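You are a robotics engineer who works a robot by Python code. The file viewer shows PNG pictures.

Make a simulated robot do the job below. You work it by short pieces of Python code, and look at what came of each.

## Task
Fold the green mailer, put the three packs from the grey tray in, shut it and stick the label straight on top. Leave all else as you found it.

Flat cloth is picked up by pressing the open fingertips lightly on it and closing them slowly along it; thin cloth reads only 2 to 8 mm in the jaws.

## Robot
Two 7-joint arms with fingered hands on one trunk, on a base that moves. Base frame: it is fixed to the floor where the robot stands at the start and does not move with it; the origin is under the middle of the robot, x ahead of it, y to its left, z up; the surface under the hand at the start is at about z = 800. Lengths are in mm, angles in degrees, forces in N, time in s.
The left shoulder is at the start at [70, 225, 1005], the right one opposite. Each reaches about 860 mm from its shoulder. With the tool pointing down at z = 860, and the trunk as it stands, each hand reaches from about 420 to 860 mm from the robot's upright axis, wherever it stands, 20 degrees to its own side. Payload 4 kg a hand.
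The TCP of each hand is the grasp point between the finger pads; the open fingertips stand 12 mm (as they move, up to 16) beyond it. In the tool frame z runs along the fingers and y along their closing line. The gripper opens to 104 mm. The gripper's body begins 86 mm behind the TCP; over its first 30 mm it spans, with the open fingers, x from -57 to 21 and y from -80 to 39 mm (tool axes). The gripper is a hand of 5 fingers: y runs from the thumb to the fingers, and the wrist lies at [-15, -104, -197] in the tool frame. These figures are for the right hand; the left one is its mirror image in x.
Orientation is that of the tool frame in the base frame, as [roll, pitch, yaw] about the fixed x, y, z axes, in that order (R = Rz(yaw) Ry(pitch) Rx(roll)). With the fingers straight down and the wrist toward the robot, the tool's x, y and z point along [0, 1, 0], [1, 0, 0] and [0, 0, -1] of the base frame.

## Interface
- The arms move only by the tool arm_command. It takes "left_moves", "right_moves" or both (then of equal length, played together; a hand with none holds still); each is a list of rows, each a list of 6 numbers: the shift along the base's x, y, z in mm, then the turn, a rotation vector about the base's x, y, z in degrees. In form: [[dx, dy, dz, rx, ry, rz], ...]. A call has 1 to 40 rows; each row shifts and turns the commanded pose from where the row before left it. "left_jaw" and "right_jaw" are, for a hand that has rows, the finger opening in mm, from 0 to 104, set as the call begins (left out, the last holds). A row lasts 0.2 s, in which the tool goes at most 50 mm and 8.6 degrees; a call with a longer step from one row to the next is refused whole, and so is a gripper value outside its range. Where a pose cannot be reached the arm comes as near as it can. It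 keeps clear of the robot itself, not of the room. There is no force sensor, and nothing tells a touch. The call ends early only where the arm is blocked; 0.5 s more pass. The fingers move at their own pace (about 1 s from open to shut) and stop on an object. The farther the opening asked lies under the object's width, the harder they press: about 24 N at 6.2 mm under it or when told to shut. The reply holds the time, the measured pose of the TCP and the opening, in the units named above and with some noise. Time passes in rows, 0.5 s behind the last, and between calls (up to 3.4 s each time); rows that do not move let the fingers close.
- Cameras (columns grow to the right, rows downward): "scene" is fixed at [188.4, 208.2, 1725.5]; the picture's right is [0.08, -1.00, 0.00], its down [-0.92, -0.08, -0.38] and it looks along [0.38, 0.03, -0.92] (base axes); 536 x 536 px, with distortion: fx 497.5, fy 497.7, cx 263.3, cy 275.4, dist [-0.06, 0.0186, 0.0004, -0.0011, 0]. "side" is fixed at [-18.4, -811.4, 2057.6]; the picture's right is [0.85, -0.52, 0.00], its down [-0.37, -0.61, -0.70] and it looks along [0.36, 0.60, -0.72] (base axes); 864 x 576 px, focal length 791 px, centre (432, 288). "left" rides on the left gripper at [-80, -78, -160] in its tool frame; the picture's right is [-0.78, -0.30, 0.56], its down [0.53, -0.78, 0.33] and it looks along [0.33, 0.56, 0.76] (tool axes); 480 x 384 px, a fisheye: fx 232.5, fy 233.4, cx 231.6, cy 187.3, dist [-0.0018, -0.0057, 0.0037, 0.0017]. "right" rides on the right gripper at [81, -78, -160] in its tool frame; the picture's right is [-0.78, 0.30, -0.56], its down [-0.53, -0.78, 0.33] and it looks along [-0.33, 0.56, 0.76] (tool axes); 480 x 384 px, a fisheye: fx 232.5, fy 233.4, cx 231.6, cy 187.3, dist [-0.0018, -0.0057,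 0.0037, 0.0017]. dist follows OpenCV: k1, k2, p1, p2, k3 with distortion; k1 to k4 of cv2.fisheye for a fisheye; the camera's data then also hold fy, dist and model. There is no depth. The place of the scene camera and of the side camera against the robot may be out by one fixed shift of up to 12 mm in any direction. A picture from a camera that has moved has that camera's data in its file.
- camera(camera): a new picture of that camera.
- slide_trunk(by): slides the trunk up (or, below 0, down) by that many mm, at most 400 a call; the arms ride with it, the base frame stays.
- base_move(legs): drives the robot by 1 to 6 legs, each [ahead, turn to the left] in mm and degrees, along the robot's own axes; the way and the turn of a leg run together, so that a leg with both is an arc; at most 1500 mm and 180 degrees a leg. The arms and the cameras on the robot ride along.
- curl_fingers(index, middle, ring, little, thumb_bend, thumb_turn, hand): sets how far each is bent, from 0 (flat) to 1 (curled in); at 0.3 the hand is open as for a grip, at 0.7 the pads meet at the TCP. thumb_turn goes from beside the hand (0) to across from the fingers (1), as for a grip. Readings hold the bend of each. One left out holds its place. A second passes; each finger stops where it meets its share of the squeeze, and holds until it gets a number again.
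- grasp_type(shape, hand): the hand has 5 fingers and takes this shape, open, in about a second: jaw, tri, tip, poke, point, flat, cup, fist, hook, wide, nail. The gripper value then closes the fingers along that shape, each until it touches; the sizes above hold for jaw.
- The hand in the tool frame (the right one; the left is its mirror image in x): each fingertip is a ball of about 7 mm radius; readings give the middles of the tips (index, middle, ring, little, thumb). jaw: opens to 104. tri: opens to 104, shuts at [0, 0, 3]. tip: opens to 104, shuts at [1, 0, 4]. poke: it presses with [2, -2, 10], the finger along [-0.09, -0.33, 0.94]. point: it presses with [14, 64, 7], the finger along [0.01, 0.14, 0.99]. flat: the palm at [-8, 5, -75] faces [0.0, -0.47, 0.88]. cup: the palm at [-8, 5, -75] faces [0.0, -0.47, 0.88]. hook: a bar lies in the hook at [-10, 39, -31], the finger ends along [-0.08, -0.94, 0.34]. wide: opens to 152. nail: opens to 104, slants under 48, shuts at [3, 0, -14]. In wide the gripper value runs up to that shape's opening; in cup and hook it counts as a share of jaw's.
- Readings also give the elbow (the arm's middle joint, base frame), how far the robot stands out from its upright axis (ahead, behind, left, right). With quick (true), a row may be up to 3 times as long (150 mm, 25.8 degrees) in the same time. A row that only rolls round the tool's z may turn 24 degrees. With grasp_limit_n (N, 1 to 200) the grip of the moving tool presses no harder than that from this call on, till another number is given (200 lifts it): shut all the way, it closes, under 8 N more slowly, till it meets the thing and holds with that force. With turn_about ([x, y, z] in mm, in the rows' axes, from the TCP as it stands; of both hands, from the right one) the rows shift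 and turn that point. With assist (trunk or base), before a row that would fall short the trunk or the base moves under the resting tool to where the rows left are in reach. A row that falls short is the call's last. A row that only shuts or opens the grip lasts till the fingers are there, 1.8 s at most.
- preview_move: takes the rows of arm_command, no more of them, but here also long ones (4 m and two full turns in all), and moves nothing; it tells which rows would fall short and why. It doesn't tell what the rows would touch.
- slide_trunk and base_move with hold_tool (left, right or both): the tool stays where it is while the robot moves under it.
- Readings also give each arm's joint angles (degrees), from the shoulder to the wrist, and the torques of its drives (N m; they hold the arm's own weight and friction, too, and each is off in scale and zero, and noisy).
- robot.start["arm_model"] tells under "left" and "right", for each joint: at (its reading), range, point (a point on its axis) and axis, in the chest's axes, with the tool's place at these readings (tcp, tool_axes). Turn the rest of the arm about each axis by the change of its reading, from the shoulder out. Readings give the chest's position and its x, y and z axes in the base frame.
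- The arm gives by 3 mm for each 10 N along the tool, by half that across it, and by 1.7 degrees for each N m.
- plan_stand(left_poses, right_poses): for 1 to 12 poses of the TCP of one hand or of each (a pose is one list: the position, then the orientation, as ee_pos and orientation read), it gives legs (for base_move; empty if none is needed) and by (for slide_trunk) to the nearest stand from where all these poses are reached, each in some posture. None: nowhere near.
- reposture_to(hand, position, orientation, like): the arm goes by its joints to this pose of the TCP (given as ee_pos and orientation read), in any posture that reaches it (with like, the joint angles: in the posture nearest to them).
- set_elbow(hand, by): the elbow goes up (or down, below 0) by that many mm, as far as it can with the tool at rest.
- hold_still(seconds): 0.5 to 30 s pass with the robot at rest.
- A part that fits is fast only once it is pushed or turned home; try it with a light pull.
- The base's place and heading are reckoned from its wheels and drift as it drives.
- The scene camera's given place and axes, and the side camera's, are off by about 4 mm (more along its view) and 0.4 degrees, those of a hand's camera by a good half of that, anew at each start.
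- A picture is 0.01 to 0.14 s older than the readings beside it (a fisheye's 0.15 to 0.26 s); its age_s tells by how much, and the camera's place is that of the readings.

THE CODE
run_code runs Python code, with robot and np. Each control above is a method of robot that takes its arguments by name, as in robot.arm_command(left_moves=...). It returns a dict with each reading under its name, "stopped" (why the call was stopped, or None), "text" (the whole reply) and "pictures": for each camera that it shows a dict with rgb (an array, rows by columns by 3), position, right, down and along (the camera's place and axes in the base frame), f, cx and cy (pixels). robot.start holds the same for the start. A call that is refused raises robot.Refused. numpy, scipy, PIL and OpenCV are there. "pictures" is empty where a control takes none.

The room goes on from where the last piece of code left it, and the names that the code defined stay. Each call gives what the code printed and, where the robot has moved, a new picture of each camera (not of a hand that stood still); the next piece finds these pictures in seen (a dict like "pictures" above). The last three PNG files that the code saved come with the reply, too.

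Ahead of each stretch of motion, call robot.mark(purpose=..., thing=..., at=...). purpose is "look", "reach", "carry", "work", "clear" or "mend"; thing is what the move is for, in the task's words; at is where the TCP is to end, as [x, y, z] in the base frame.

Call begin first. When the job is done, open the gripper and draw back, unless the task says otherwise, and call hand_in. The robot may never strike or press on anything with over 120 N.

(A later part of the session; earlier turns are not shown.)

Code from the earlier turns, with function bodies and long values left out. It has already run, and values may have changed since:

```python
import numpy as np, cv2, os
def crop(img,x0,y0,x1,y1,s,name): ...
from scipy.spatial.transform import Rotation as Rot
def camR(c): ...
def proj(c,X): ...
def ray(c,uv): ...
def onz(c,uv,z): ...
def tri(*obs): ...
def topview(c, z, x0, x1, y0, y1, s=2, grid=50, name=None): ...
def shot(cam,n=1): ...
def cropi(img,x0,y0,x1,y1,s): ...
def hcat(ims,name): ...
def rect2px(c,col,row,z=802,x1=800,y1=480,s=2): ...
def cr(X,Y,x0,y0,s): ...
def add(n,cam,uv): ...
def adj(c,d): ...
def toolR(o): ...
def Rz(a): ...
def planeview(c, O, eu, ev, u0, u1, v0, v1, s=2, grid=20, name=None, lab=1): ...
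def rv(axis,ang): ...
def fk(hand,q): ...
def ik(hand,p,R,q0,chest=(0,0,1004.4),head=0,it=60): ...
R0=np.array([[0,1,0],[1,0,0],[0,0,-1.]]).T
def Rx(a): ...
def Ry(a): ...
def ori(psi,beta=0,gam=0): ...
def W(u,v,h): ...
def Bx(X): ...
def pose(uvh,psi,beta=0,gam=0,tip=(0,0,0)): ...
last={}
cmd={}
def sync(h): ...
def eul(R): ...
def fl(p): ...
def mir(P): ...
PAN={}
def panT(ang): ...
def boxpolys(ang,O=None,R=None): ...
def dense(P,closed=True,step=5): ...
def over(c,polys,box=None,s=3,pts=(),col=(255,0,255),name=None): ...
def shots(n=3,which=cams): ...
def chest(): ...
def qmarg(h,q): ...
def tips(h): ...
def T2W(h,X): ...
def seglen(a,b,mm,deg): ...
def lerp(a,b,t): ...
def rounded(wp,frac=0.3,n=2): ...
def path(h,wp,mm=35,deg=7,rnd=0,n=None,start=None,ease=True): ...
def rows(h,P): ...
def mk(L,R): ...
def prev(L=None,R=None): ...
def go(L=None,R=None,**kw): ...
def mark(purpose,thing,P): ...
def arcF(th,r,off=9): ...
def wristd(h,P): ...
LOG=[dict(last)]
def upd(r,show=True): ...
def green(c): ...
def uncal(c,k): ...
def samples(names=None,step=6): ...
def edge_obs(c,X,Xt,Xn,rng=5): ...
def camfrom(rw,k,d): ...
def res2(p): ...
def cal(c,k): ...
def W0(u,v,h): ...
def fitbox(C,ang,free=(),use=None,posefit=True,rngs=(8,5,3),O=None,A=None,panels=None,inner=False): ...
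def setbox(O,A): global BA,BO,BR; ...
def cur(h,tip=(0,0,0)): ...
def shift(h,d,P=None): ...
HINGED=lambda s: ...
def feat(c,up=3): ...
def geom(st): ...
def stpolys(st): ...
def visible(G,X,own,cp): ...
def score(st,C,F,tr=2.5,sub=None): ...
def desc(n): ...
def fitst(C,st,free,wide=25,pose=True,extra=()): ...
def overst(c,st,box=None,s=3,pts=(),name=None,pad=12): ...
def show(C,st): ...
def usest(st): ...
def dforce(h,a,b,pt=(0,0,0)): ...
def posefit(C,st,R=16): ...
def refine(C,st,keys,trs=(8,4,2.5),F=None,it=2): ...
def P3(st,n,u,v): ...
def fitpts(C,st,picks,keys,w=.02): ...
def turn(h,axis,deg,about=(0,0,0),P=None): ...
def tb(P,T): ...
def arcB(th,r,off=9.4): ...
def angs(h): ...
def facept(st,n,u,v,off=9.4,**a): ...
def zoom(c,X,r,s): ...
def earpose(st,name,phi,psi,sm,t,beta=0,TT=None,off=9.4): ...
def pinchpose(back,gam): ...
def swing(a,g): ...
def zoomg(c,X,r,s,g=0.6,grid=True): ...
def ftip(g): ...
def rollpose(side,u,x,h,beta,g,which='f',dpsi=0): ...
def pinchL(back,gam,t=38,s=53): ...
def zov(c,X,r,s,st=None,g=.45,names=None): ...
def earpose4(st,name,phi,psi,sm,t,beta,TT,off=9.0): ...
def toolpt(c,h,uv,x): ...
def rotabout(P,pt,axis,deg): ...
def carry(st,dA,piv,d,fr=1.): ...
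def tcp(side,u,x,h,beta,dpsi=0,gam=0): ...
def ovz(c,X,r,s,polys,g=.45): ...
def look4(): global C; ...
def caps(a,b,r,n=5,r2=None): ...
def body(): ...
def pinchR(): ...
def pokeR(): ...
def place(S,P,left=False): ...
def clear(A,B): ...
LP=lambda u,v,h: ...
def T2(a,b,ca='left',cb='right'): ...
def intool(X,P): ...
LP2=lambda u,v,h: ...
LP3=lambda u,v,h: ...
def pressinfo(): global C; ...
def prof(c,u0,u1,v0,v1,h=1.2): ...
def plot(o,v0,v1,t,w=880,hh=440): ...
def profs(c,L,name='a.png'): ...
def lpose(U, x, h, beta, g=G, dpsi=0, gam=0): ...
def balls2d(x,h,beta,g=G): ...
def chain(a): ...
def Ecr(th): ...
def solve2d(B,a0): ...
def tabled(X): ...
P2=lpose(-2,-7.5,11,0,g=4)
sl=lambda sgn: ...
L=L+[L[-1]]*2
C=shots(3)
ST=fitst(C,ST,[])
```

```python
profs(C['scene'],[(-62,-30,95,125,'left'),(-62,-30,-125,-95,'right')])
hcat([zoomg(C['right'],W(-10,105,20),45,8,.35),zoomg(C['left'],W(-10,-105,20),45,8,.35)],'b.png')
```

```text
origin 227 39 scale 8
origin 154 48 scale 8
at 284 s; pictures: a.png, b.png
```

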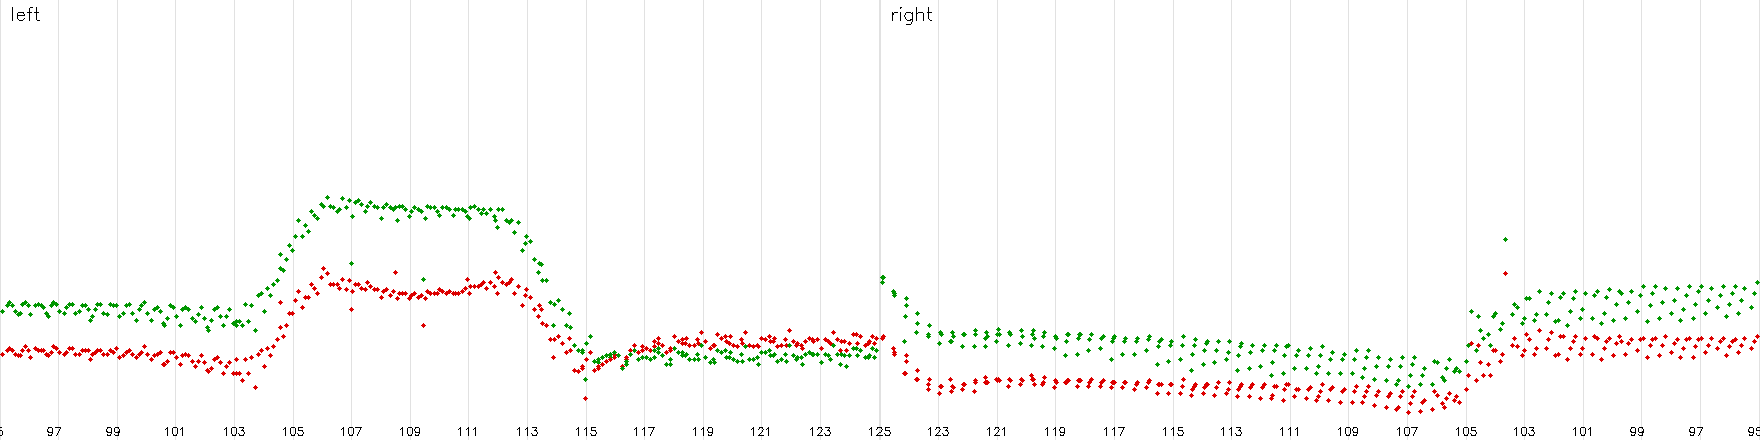

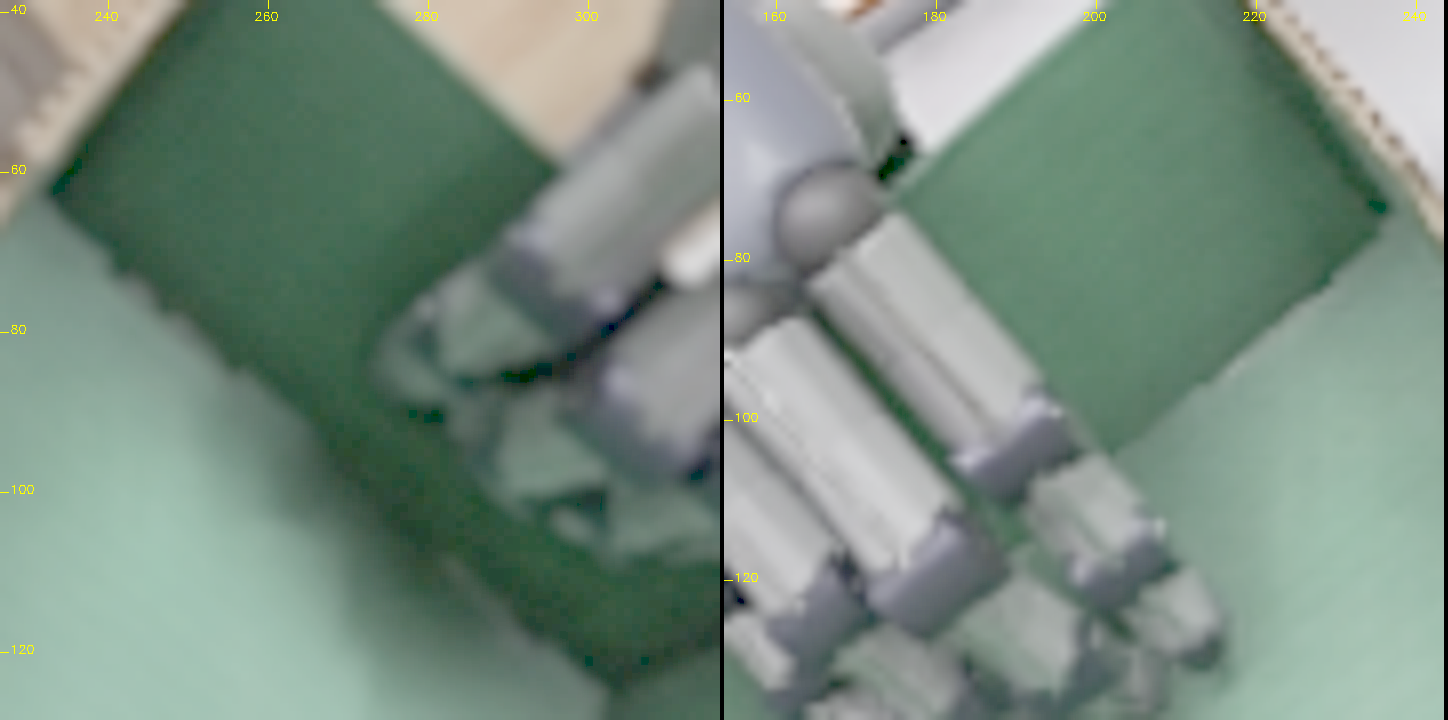

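```python
n0=len(LOG)-1
L=path('left',[shift('left',(0,2,-23))],n=4)
mark('work','green mailer: left wall tabs',L)
r=go(L=L)
print(last['left_finger_gap'],[Bx(t).round(1) for t in tips('left')], Bx(cmd['left'][0]), Bx(np.array(last['left_ee_pos'])))
C=shots(4)
ST=fitst(C,ST,[]);usest(ST)
print(dforce('left',LOG[n0],LOG[-1])[0])
profs(C['scene'],[(-62,-30,95,125,'left'),(-62,-30,-140,-110,'right')])
hcat([zoomg(C['right'],W(-10,105,20),45,8,.35),zoomg(C['left'],W(-50,105,60),50,8)],'b.png')
```

```text
t 285.1 stopped None
  left box [ -2.5 112.1  21.3] err(box) [-1.   0.8 12.3] [-0.4 -0.7  0.3] gap 12.8 q [ 46.  62. -66. 110. -99.  48. 153.]
  right box [ -0.5 -99.4  16.8] err(box) [-0.2  0.  13.8] [ 2.1 -0.9  0.3] gap 105.5 q [ 70.  15. -85.  63. 105. -68. -74.]
12.8 [array([ -8.5, 102.2,  18.3]), array([  8.2, 101. ,  19.7]), array([ 24.8, 100.8,  22.3]), array([ 41.2, 100.4,  33.7]), array([ -2.6, 120.6,  20.7])] [ -1.42 111.29   9.  ] [ -2.46 112.09  21.28]
{'x': 383.2, 'y': 212.2, 'z': 802.4, 'A': 39.2, 'front': 86.8, 'efL': 88.0, 'efR': 90.0, 'pitch': 0.0, 'roll': 0.0, 'back': 85.5, 'lid': -1.5, 'tuck': 2.0, 'outL': 90.0, 'outR': 90.0, 'dustL': 0.0, 'dustR': -2.5, 'ebR': 90.0, 'ebL': 90.0, 'topR': 85.0, 'inR': 95.0, 'topL': 85.0, 'inL': 95.0} start-frame [-47.3  61.7  -0. ]
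[  4.2  -1.8 -25.4]
origin 227 38 scale 8
origin 208 121 scale 8
at 285 s; pictures: scene, left, side, a.png, b.png
```

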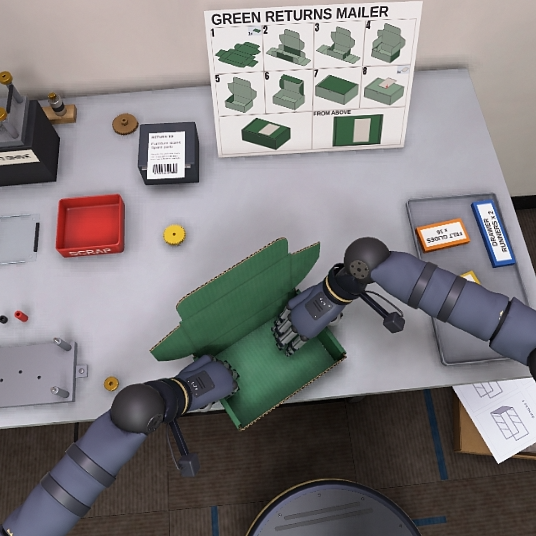

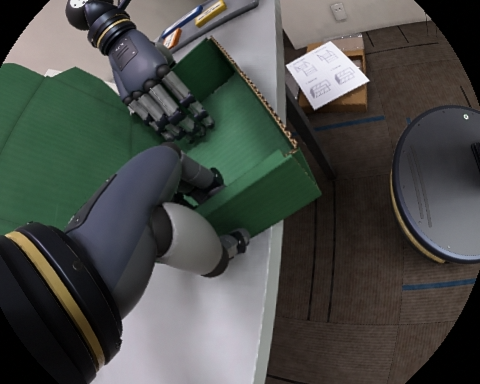

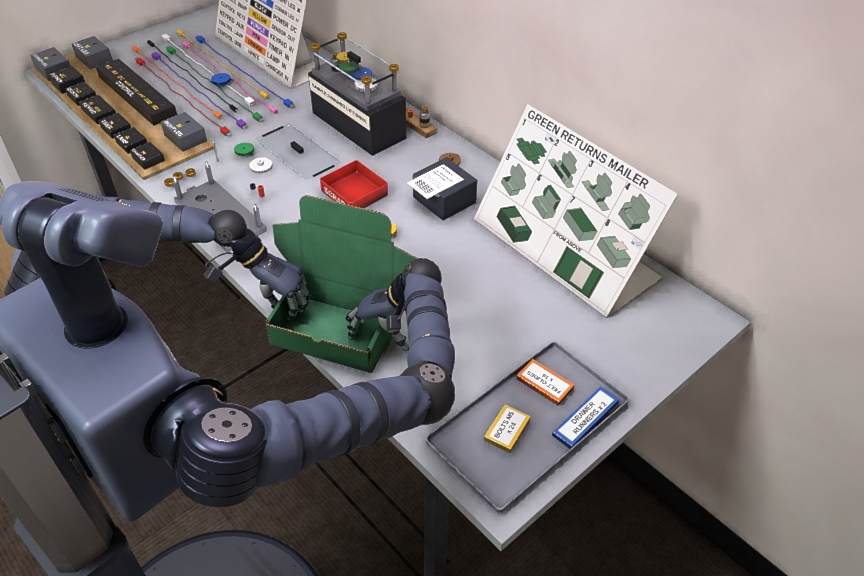

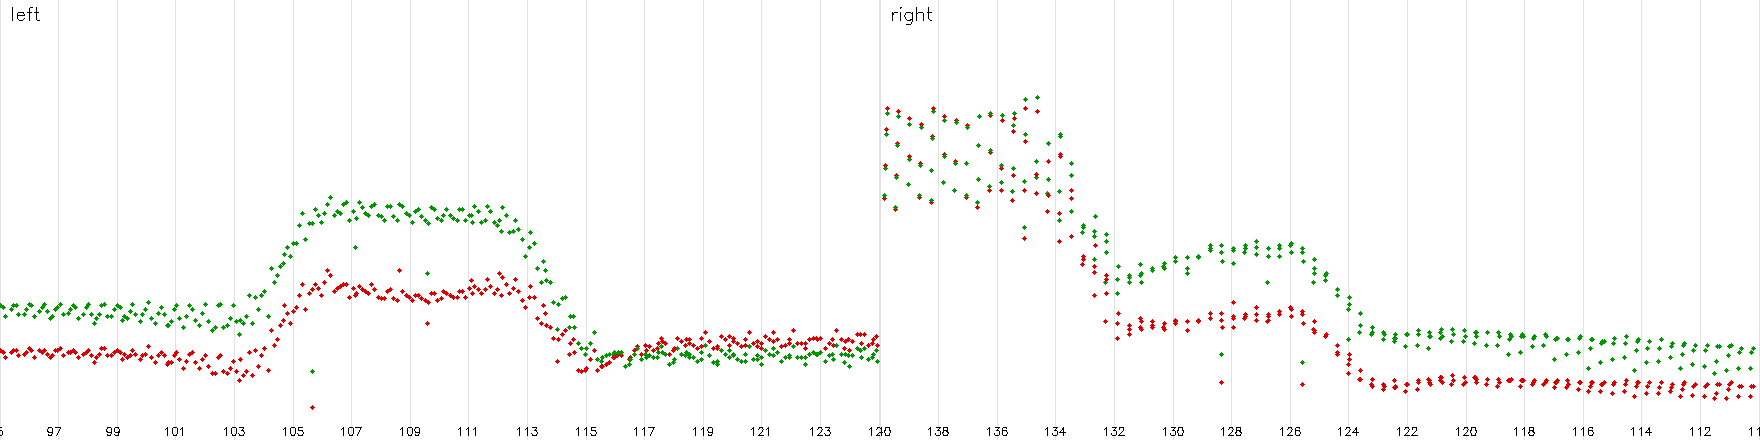

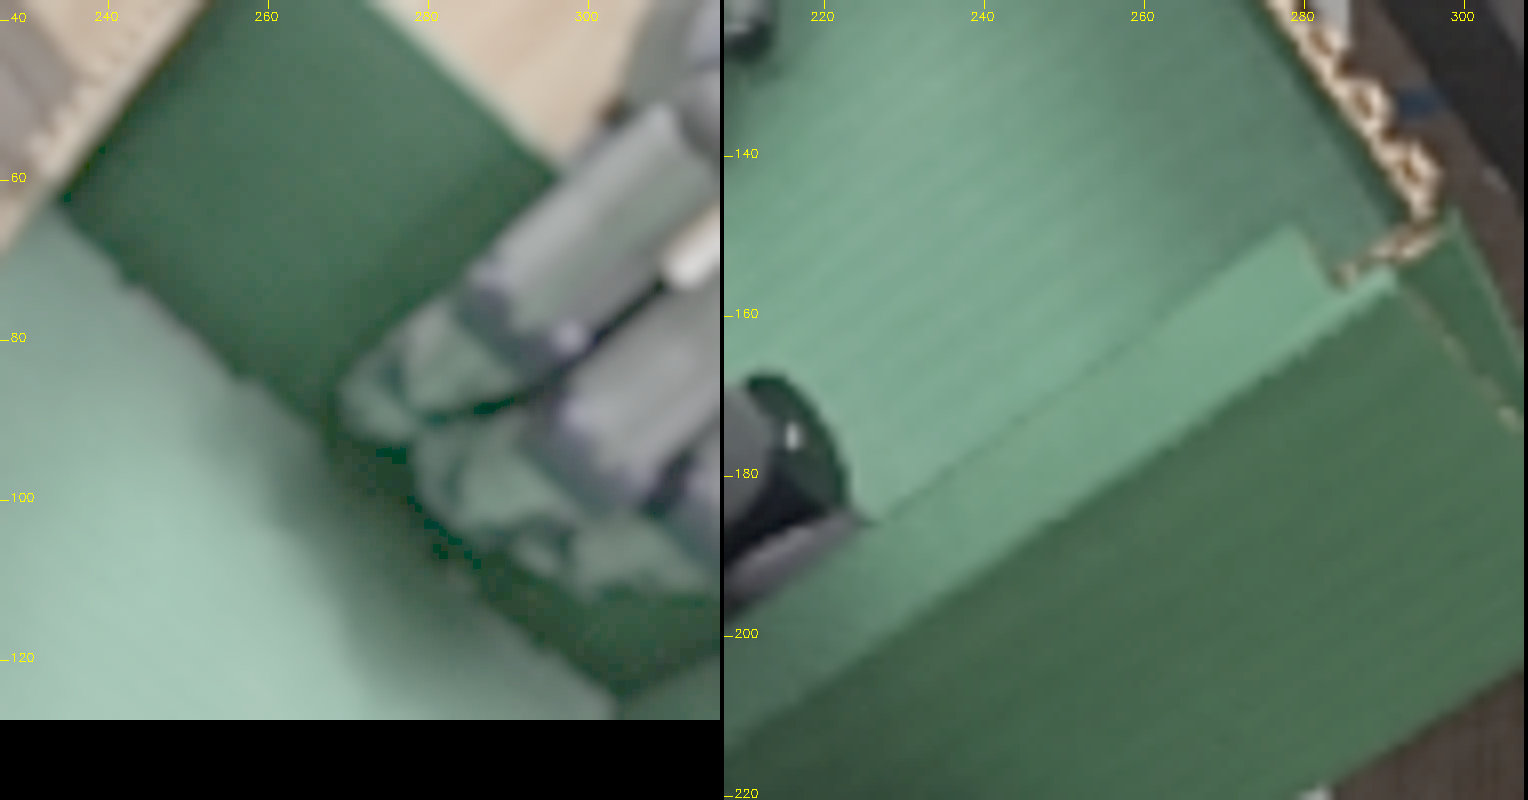

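```python
print(robot.start['pictures'].keys())
S0={k:cal(dict(v),k) for k,v in robot.start['pictures'].items() if k in('scene','side')}
C=shots(4,['scene','side'])
hcat([zoomg(S0['scene'],W0(85,-380,20),70,7,.8),zoomg(C['side'],W0(85,-380,20),85,6,.8)],'a.png')
```

```text
dict_keys(['scene', 'right', 'left', 'side'])
origin 402 188 scale 7
origin 455 324 scale 6
at 285 s; pictures: none, as the robot has not moved
```

```python
import os;print(os.getcwd())
hcat([zoomg(S0['scene'],W0(85,-380,20),70,6,.8),zoomg(C['side'],W0(85,-380,20),80,6,.8)],'p1.png')
```

```text
/workdir/runs/start0
origin 402 188 scale 6
origin 460 329 scale 6
at 285 s; pictures: p1.png
```

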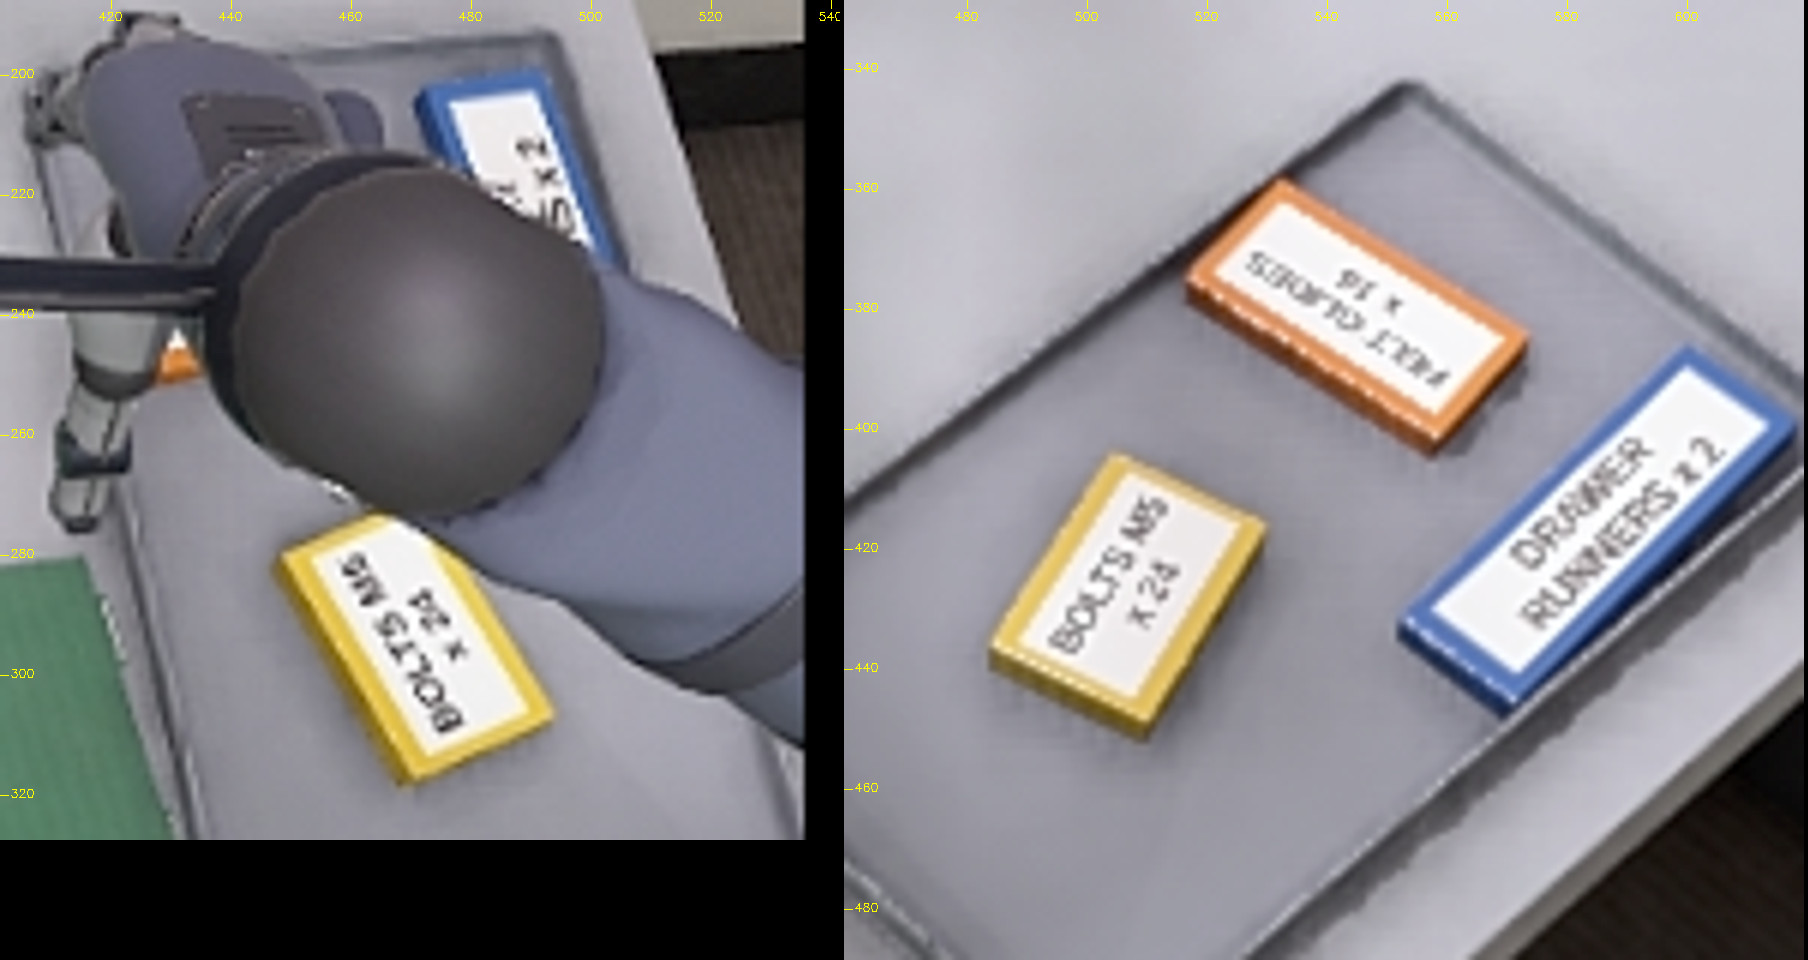

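```python
hcat([zoomg(C['scene'],W0(140,-390,20),52,10,.9),zoomg(C['side'],W0(140,-400,20),58,8,.9)],'p2.png')
```

```text
origin 415 181 scale 10
origin 508 340 scale 8
at 285 s; pictures: p2.png
```

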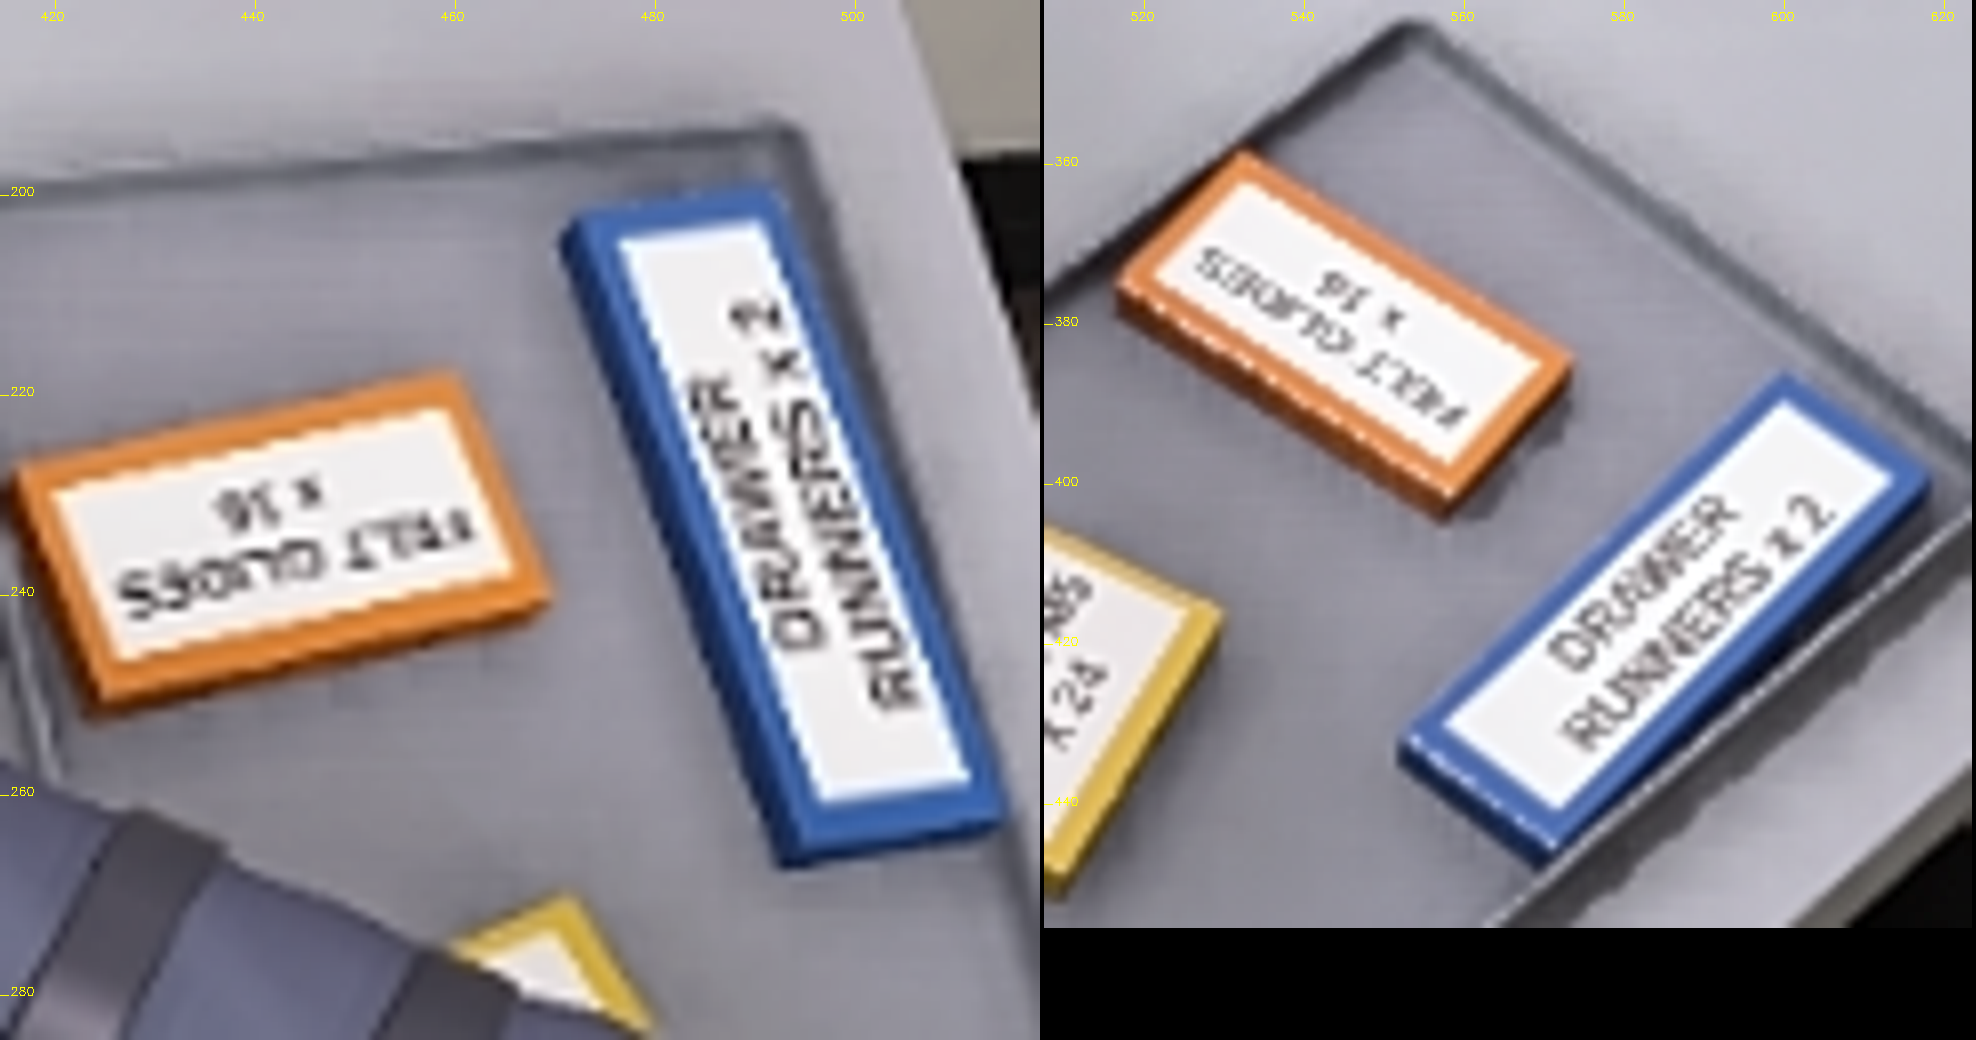

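```python
px=lambda p,o,s,dx=0:((p[0]-dx)/s+o[0]-.5,p[1]/s+o[1]-.5)
sc=lambda p:px(p,(415,181),10); sd=lambda p:px(p,(508,340),8,1044); sc0=lambda p:px(p,(402,188),6); sd0=lambda p:px(p,(460,329),6,844)
obs={'orange':([sc(p) for p in[(50,492),(447,407),(513,573),(113,662)]],[sd(p) for p in[(1240,181),(1541,364),(1448,466),(1152,277)]]),
'blue':([sc(p) for p in[(617,240),(760,220),(972,778),(820,803)]],[sd(p) for p in[(1786,398),(1893,481),(1560,810),(1443,724)]]),
'yellow':([sc0((308,556)),sc((550,930)),sc0((529,711)),sc0((433,756))],[sd0(p) for p in[(1130,472),(1243,524),(1137,699),(1020,644)]])}
PKS={}
for k,(a,b) in obs.items():
    X=[];
    for p,q in zip(a,b):
        x,e=tri((C['scene'],p),(C['side'],q));X.append(x);print(k,x.round(1),e)
    X=np.array(X);c=X.mean(0);d1=(X[0]+X[1]-X[2]-X[3])/2;d2=(X[0]+X[3]-X[1]-X[2])/2
    a1=np.degrees(np.arctan2(d1[1],d1[0]));a2=np.degrees(np.arctan2(d2[1],d2[0]))-90
    print(c.round(1),np.linalg.norm(d1).round(1),np.linalg.norm(d2).round(1),a1,a2);PKS[k]=(c,a1,a2)
# outer corners
for k,pts in {'orange':[(12,470),(456,370),(552,595),(98,700)],'blue':[(578,212),(775,183),(1006,812),(803,845)]}.items():
    X=np.array([np.ravel(onz(C['scene'],sc(p),PKS[k][0][2])) for p in pts]);print(k,X.round(1),[np.linalg.norm(X[i]-X[(i+1)%4]).round(1) for i in range(4)])
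X=np.array([np.ravel(onz(C['side'],sd0(p),PKS['yellow'][0][2])) for p in [(1115,452),(1268,520),(1147,718),(989,646)]]);print(X.round(1),[np.linalg.norm(X[i]-X[(i+1)%4]).round(1) for i in range(4)])
# bottom corners
print('orange bottom',tri((C['scene'],sc((85,722))),(C['side'],sd((1117,315)))))
print('blue bottom',tri((C['scene'],sc((783,870))),(C['side'],sd((1398,765)))))
print('yellow bottom',tri((C['scene'],sc0((403,787))),(C['side'],sd0((990,668)))))
print('tray corner',tri((C['scene'],sc((800,118))),(C['side'],sd((2000,478)))))
```

```text
orange [683.6 -75.4 818.1] [array([-0. ,  0.2]), array([ 0.1, -0.1])]
orange [ 711.9 -160.   818.4] [array([ 0. , -0.1]), array([-0.1,  0.1])]
orange [ 674.5 -171.9  816.9] [array([0., 0.]), array([ 0., -0.])]
orange [647.2 -87.8 816.3] [array([ 0. , -0.1]), array([-0.1,  0.1])]
[ 679.3 -123.8  817.4] 38.9 88.8 18.148419417977692 18.22353236931231
blue [ 756.  -199.4  818.8] [array([ 0. , -0.2]), array([-0.2,  0.2])]
blue [ 763.7 -231.2  817.7] [array([-0. ,  0.2]), array([ 0.1, -0.1])]
blue [ 635.8 -263.5  818. ] [array([ 0., -0.]), array([-0.,  0.])]
blue [ 627.  -231.   818.6] [array([0., 0.]), array([ 0., -0.])]
[ 695.6 -231.3  818.3] 132.3 33.2 13.971503288295851 14.375936532941964
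yellow [ 577.4 -139.2  816.9] [array([ 0., -0.]), array([-0.,  0.])]
yellow [ 595.7 -174.2  816.8] [array([ 0.1, -0.4]), array([-0.3,  0.3])]
yellow [ 529.7 -209.7  816.7] [array([ 0.1, -0.4]), array([-0.3,  0.2])]
yellow [ 510.1 -175.7  818.8] [array([ 0., -0.]), array([-0.,  0.])]
[ 553.2 -174.7  817.3] 75.7 39.3 28.35878114080383 28.786856830001895
orange [[ 688.8  -67.9  817.4]
 [ 721.2 -162.9  817.4]
 [ 669.9 -179.5  817.4]
 [ 637.4  -83.9  817.4]] [np.float64(100.4), np.float64(53.9), np.float64(101.0), np.float64(53.8)]
blue [[ 761.8 -191.6  818.3]
 [ 773.2 -235.2  818.3]
 [ 628.6 -269.6  818.3]
 [ 617.4 -226.8  818.3]] [np.float64(45.0), np.float64(148.7), np.float64(44.3), np.float64(148.6)]
[[ 577.8 -130.6  817.3]
 [ 604.  -177.1  817.3]
 [ 529.  -217.   817.3]
 [ 502.2 -170.5  817.3]] [np.float64(53.4), np.float64(85.0), np.float64(53.6), np.float64(85.4)]
orange bottom (array([639.4 , -85.47, 803.57]), [array([ 0. , -0.1]), array([-0.1,  0.1])])
blue bottom (array([ 617.75, -228.31,  805.19]), [array([ 0., -0.]), array([-0.,  0.])])
yellow bottom (array([ 503.34, -170.8 ,  804.72]), [array([-0. ,  0.1]), array([ 0.1, -0. ])])
tray corner (array([ 789.26, -242.78,  816.15]), [array([-0.1,  0.9]), array([ 0.7, -0.7])])
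at 285 s; pictures: none, as the robot has not moved
```

```python
cb=PKS['blue'][0];Rb=Rz(14.1)
for z in (810,813,816):
    print(z,[((np.ravel(onz(C['side'],sd(p),z))-cb)@Rb).round(1) for p in [(1500,915),(1690,755),(1965,515)]],
      [((np.ravel(onz(C['scene'],sc(p),z))-cb)@Rb).round(1) for p in [(803,140),(905,450),(1035,870)]])
print(robot.start['arm_model']['left'])
```

```text
810 [array([-93.1, -21.8,  -8.3]), array([-27.3, -26.6,  -8.3]), array([ 75.2, -32.4,  -8.3])] [array([ 87.9, -37.6,  -8.3]), array([ 11.8, -33.8,  -8.3]), array([-84.8, -27.5,  -8.3])]
813 [array([-94.9, -22.7,  -5.3]), array([-29.2, -27.5,  -5.3]), array([ 73. , -33.3,  -5.3])] [array([ 86.3, -35.7,  -5.3]), array([ 10.5, -31.9,  -5.3]), array([-85.8, -25.6,  -5.3])]
816 [array([-96.7, -23.6,  -2.3]), array([-31.2, -28.4,  -2.3]), array([ 70.8, -34.2,  -2.3])] [array([ 84.8, -33.8,  -2.3]), array([  9.2, -30. ,  -2.3]), array([-86.8, -23.8,  -2.3])]
{'at': [10.41, 68.6, 32.45, 119.01, 75.04, -102.63, 16.69], 'range': [[-66.0, 170.0], [-23.0, 147.0], [-147.0, 147.0], [2.0, 144.0], [-164.0, 164.0], [-115.0, 115.0], [-172.0, 172.0]], 'point': [[69.9, 154.8, 0.1], [69.9, 224.8, 0.1], [76.4, 317.0, -35.4], [106.4, 536.0, -105.3], [175.7, 526.4, -32.3], [305.3, 467.3, 123.1], [338.4, 467.3, 79.2]], 'axis': [[0.0, -1.0, -0.0002], [0.9835, 0.0, 0.1809], [-0.066, -0.9311, 0.3586], [0.6698, -0.3077, -0.6757], [-0.6148, 0.2804, -0.7371], [-0.2293, -0.9578, -0.1731], [-0.6019, -0.0002, 0.7986]], 'slides': [False, False, False, False, False, False, False], 'tcp': [409.8, 452.3, -74.1], 'tool_axes': [[0.0, 1.0, 0.0002], [1.0, 0.0, 0.0001], [0.0001, 0.0002, -1.0]]}
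at 285 s; pictures: none, as the robot has not moved
```

```python
print(R0)
def gp(X,ang,beta=0,gam=0,tip=(0,0,0)):
    R=Rz(ang)@Ry(-beta)@Rx(gam)@R0;return (np.array(X,float)-R@np.array(tip,float),R)
GT=(-5,0,3)
def p6(P): return fl(P[0])+fl(Rot.from_matrix(P[1]).as_euler('xyz',degrees=True))
BC=np.array([530,130,802.4]);BA=10.6
Wn=lambda u,v,h:BC+Rz(BA)@np.array([u,v,h])
RP={'gy':gp([553.2,-174.7,812],118.5,tip=GT),'go':gp([679.3,-123.8,812],18.2,tip=GT),'gb':gp([695.6,-231.3,812],104.1,tip=GT),
'py':gp(Wn(0,-42,9),BA+90,tip=GT),'py_h':gp(Wn(0,-42,105),BA+90,tip=GT),'po':gp(Wn(0,36,9),BA+90,tip=GT),'po_h':gp(Wn(0,36,105),BA+90,tip=GT),'pb':gp(Wn(0,0,23),BA,tip=GT),'pb_h':gp(Wn(0,0,105),BA,tip=GT)}
r=robot.plan_stand(right_poses=[p6(P) for P in RP.values()]);print(r['text'])
q0=last['right_joint angles']
for (x,y,hd,z) in [(-75,-11,15.3,1183),(40,20,10,1183),(60,0,10,1183),(60,0,10,1120),(60,30,10,1120),(80,20,10,1150)]:
    out=[]
    for k,P in RP.items():
        q,e,a,_=ik('right',P[0],P[1],q0,(x-4,y,z),hd,80);out.append(f"{k}:{e:.0f}/{a:.0f}/{qmarg('right',q)}")
    print((x,y,hd,z),' '.join(out))
f,stn=carry(ST,BA-ST['A'],(ST['x'],ST['y'],802.4),(BC[0]-ST['x'],BC[1]-ST['y']))
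Pn=shift('left',(0,0,14));PL=f(Pn)
r=prev(path('left',[Pn,PL]))
print(wristd('left',[PL]),ik('left',PL[0],PL[1],last['left_joint angles'],last['chest position'],15.3)[:3])
```

```text
[[ 0.  1.  0.]
 [ 1.  0.  0.]
 [ 0.  0. -1.]]
legs: [[0.0, -45.0], [212.1, 0.0], [0.0, 45.0]]
by: -100.0
(-75, -11, 15.3, 1183) gy:0/0/(30, 6) go:0/0/(62, 4) gb:70/2/(19, 4) py:0/0/(44, 2) py_h:0/0/(47, 6) po:0/0/(33, 2) po_h:0/0/(37, 2) pb:0/0/(39, 2) pb_h:0/0/(37, 6)
(40, 20, 10, 1183) gy:0/0/(39, 6) go:0/0/(52, 4) gb:0/0/(27, 6) py:0/0/(53, 2) py_h:0/0/(50, 4) po:0/0/(41, 2) po_h:0/0/(43, 2) pb:0/0/(29, 6) pb_h:0/0/(28, 6)
(60, 0, 10, 1183) gy:0/0/(42, 6) go:0/0/(47, 4) gb:0/0/(32, 6) py:0/0/(51, 2) py_h:0/0/(47, 4) po:0/0/(39, 2) po_h:0/0/(41, 2) pb:0/0/(26, 6) pb_h:0/0/(27, 6)
(60, 0, 10, 1120) gy:0/0/(38, 6) go:0/0/(42, 4) gb:0/0/(29, 6) py:0/0/(49, 4) py_h:0/0/(46, 4) po:0/0/(41, 2) po_h:0/0/(41, 2) pb:0/0/(27, 6) pb_h:0/0/(29, 6)
(60, 30, 10, 1120) gy:0/0/(36, 6) go:0/0/(42, 4) gb:0/0/(27, 6) py:0/0/(46, 4) py_h:0/0/(43, 4) po:0/0/(46, 2) po_h:0/0/(46, 2) pb:0/0/(26, 6) pb_h:0/0/(29, 6)
(80, 20, 10, 1150) gy:0/0/(41, 6) go:0/0/(39, 4) gb:0/0/(31, 6) py:0/0/(44, 4) py_h:0/0/(40, 4) po:0/0/(44, 2) po_h:0/0/(45, 2) pb:0/0/(24, 6) pb_h:0/0/(27, 6)
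PREVIEW: every row is in reach
left fingertips at the last pose, as now bent (base frame): [[503.0, 228.0, 824.0], [519.0, 230.0, 825.0], [537.0, 232.0, 828.0], [552.0, 235.0, 839.0], [506.0, 246.0, 827.0]]
[609.] (array([ 67.84,  16.48, -70.42,  43.3 , -77.4 ,  72.65, 101.91]), np.float64(2.8563464471519893e-13), np.float64(2.100554253457158e-14))
at 285 s; pictures: scene, side
```

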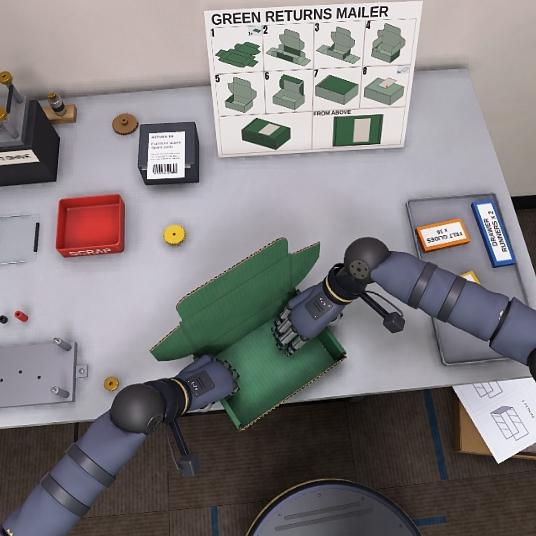

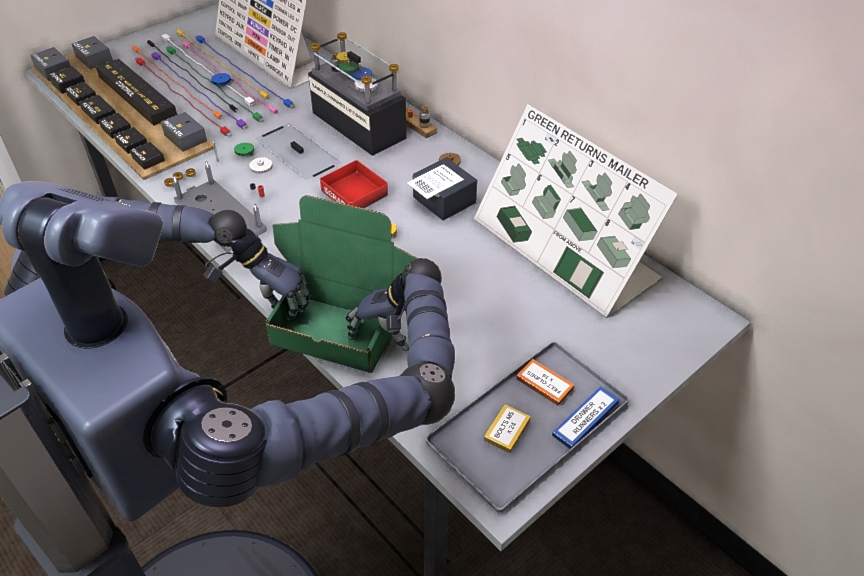

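```python
print(PAN)
def wideR():
    S=body()
    for x,dz in [(8,0),(-10,0),(-28,-3),(-44,-18)]: S+=caps((x,38,-73),(x,62,-30+dz),11,5,10)+caps((x,62,-30+dz),(x,66,-12+dz),9,3)+caps((x,66,-12+dz),(x,60,3+dz),8,3)
    S+=caps((0,-30,-68),(0,-56,-25),14,4,10)+caps((0,-56,-25),(0,-60,2),9,3,7)
    return S
def basepre(P,ahead,turn_):
    x,y,hd=last['robot x, y, heading'];t=np.radians(turn_)
    d=np.array([ahead*np.sinc(t/np.pi),ahead*(1-np.cos(t))/t if t else 0,0]);o=np.array([x,y,0.]);o2=o+Rz(hd)@d
    Q=Rz(turn_);return (o+Q.T@(P[0]-o2),Q.T@P[1]),o2
```

```text
{'base': (None, None, None, [(-71, 111.5), (71, 111.5), (71, -111.5), (-71, -111.5)]), 'front': ('base', (-71, 0), (0, 1), [(-71, 109), (-141, 109), (-141, -109), (-71, -109)]), 'back': ('base', (71, 0), (0, -1), [(71, 109), (142, 109), (142, -109), (71, -109)]), 'lid': ('back', (142, 0), (0, -1), [(142, 101), (281, 101), (281, -101), (142, -101)]), 'tuck': ('lid', (281, 0), (0, -1), [(281, 96), (326, 95), (340, 90), (346, 76), (346, -76), (340, -90), (326, -95), (281, -96)]), 'ebL': ('back', (0, 109), (1, 0), [(75, 109), (75, 172), (79, 176), (123, 176), (136.5, 151), (139, 109)]), 'efL': ('front', (0, 109), (1, 0), [(-75, 109), (-75, 172), (-79, 176), (-123, 176), (-136.5, 151), (-139, 109)]), 'outL': ('base', (0, 111.5), (1, 0), [(-72, 111.5), (-72, 183), (72, 183), (72, 111.5)]), 'topL': ('outL', (0, 183), (1, 0), [(-68, 183), (-68, 190), (68, 190), (68, 183)]), 'inL': ('topL', (0, 190), (1, 0), [(-68, 190), (-65, 258), (-50, 258), (-49, 261), (-26, 261), (-25, 258), (25, 258), (26, 261), (49, 261), (50, 258), (65, 258), (68, 190)]), 'dustL': ('lid', (0, 101), (1, 0), [(144, 101), (146, 113), (154, 127), (168, 140), (184, 151), (203, 162), (252, 162), (274, 101)]), 'ebR': ('back', (0, -109), (-1, 0), [(75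, -109), (75, -172), (79, -176), (123, -176), (136.5, -151), (139, -109)]), 'efR': ('front', (0, -109), (-1, 0), [(-75, -109), (-75, -172), (-79, -176), (-123, -176), (-136.5, -151), (-139, -109)]), 'outR': ('base', (0, -111.5), (-1, 0), [(-72, -111.5), (-72, -183), (72, -183), (72, -111.5)]), 'topR': ('outR', (0, -183), (-1, 0), [(-68, -183), (-68, -190), (68, -190), (68, -183)]), 'inR': ('topR', (0, -190), (-1, 0), [(-68, -190), (-65, -258), (-50, -258), (-49, -261), (-26, -261), (-25, -258), (25, -258), (26, -261), (49, -261), (50, -258), (65, -258), (68, -190)]), 'dustR': ('lid', (0, -101), (-1, 0), [(144, -101), (146, -113), (154, -127), (168, -140), (184, -151), (203, -162), (252, -162), (274, -101)])}
at 285 s; pictures: none, as the robot has not moved
```

```python
from PIL import ImageDraw
def panelpts(n,step=8):
    poly=np.array(PAN[n][3],float);lo=poly.min(0);hi=poly.max(0);cnt=poly.astype(np.float32)
    g=[(u,v) for u in np.arange(lo[0],hi[0]+1,step) for v in np.arange(lo[1],hi[1]+1,step) if cv2.pointPolygonTest(cnt,(float(u),float(v)),False)>=0]
    e=[a+(b-a)*t for a,b in zip(poly,np.roll(poly,-1,0)) for t in np.linspace(0,1,max(2,int(np.linalg.norm(b-a)/step*2)))]
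    return np.c_[np.array(g+[tuple(x) for x in e]),np.zeros(len(g)+len(e))]
PP={n:panelpts(n) for n in PAN}
def boxpts(st,names=None):
    Gm=geom(st);return {n:PP[n]*1.0035@Gm[n][0].T+Gm[n][1] for n in (names or PAN)}
def bclear(S,st,names=('front','back','lid','tuck','outL','topL','inL','outR','topR','inR','dustL','dustR')):
    B=boxpts(st,names);o={n:(np.linalg.norm(S[0][:,None]-X[None],axis=2)-S[1][:,None]).min()-1.2 for n,X in B.items()}
    k=min(o,key=o.get);return round(o[k]),k
HY=gp([553.2,-174.7,900],118.5,tip=GT)
HYp,o2=basepre(HY,125,-4.7);print(o2,HYp[0])
R1=shift('right',(-4,0,105))
Rr=path('right',[R1,HYp],mm=40,rnd=.25);print(len(Rr))
Pn=shift('left',(0,-1,14));f,stn=carry(ST,BA-ST['A'],(ST['x'],ST['y'],802.4),(BC[0]-ST['x'],BC[1]-ST['y']))
fr=np.r_[0,0,0,0,0,np.cumsum([.4,.8,1,1,1,1,1,.8,.4])/7.4]
Ll=[];sts=[]
for i,t in enumerate(fr):
    f,s=carry(ST,BA-ST['A'],(ST['x'],ST['y'],802.4),(BC[0]-ST['x'],BC[1]-ST['y']),t)
    Ll.append(f(lerp(cmd['left'],Pn,min(1,(i+1)/3))));sts.append(s)
for i in range(len(Ll)):
    Pr=Rr[min(i,len(Rr)-1)];print(i,Bx(Pr[0]).round(),bclear(place(wideR(),Pr),sts[i]),round(clear(place(wideR(),Pr),place(pinchR(),Ll[i],True))))
r=prev(Ll,Rr)
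```

```text
[46.99 17.2   0.  ] [ 441.25 -163.32  903.  ]
11
0 [ -1. -99.  22.] (3, 'outR') 83
1 [ -2. -99.  59.] (24, 'lid') 85
2 [ -16. -115.   88.] (40, 'topR') 103
3 [ -39. -142.  100.] (20, 'topR') 132
4 [ -62. -170.  102.] (14, 'outR') 162
5 [ -86. -199.  105.] (25, 'outR') 187
6 [-110. -227.  104.] (40, 'outR') 207
7 [-133. -256.  103.] (58, 'outR') 228
8 [-157. -285.  102.] (81, 'outR') 252
9 [-181. -313.  101.] (105, 'outR') 279
10 [-192. -328.  101.] (114, 'outR') 289
11 [-192. -328.  101.] (107, 'outR') 282
12 [-192. -328.  101.] (103, 'outR') 278
13 [-192. -328.  101.] (102, 'outR') 276
PREVIEW: every row is in reach
left fingertips at the last pose, as now bent (base frame): [[504.0, 226.0, 824.0], [519.0, 228.0, 825.0], [537.0, 231.0, 828.0], [552.0, 233.0, 839.0], [506.0, 245.0, 827.0]]
right fingertips at the last pose, as now bent (base frame): [[405.0, -118.0, 901.0], [419.0, -109.0, 899.0], [433.0, -100.0, 903.0], [447.0, -93.0, 922.0], [476.0, -214.0, 901.0]]
at 285 s; pictures: scene, side
```

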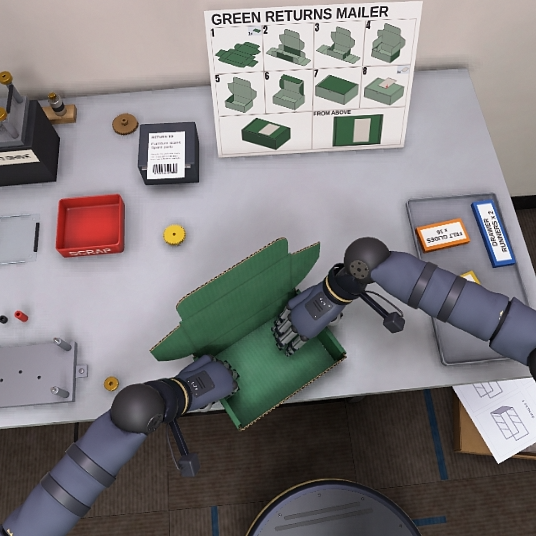

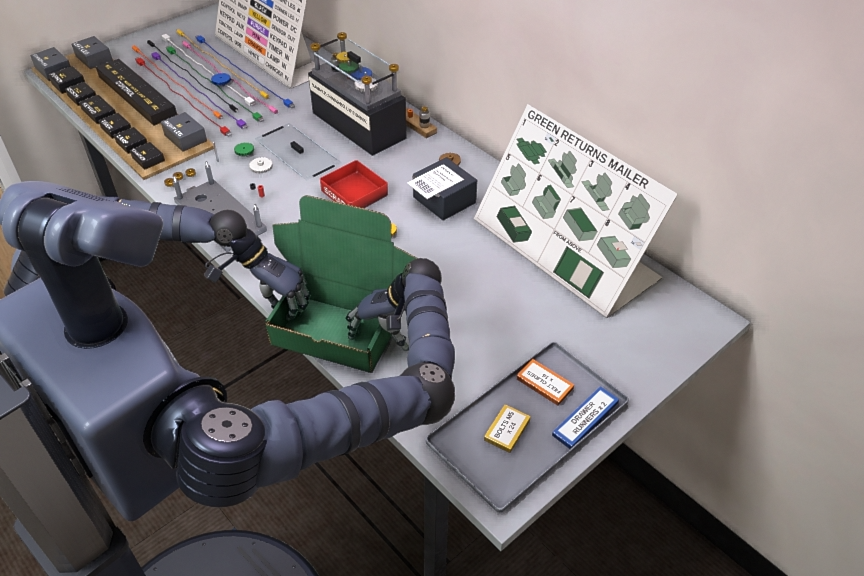

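```python
mark('carry','green mailer',Ll)
r=go(L=Ll,R=Rr)
ST=sts[-1];usest(ST)
C=shots(3)
ST=posefit(C,ST);ST=fitst(C,ST,['back','front','lid','tuck','dustL','dustR'],wide=6);usest(ST)
show(C,ST)
print(last['left_finger_gap'],[Bx(t).round(1) for t in tips('left')])
```

```text
t 288.9 stopped None
  left box [114.1 -56.9  24.5] err(box) [0.3 2.2 1.5] [-0.1 -0.3 -0. ] gap 12.4 q [ 66.  18. -66.  47. -82.  74. 104.]
  right box [-193.1 -328.2  100.8] err(box) [-0.8 -0.5  0.2] [-0.  -0.1  0.7] gap 106.1 q [ 71.  64. -79.  93. 118. -79. -85.]
{'x': 532.2, 'y': 127.8, 'z': 802.4, 'A': 11.6, 'front': 86.8, 'efL': 88.0, 'efR': 90.0, 'pitch': 0.0, 'roll': 0.0, 'back': 85.5, 'lid': -1.5, 'tuck': 3.5, 'outL': 90.0, 'outR': 90.0, 'dustL': -0.5, 'dustR': -1.5, 'ebR': 90.0, 'ebL': 90.0, 'topR': 85.0, 'inR': 95.0, 'topL': 85.0, 'inL': 95.0} start-frame [ 74.3 -58.8  -0. ]
12.4 [array([ -6.5, 104.7,  22.3]), array([  8.6, 102.9,  22.7]), array([ 24.4, 101.9,  26. ]), array([ 41.9, 102.2,  36.5]), array([ -1.4, 121.6,  25. ])]
at 289 s; pictures: scene, right, left, side, a.png, b.png
```

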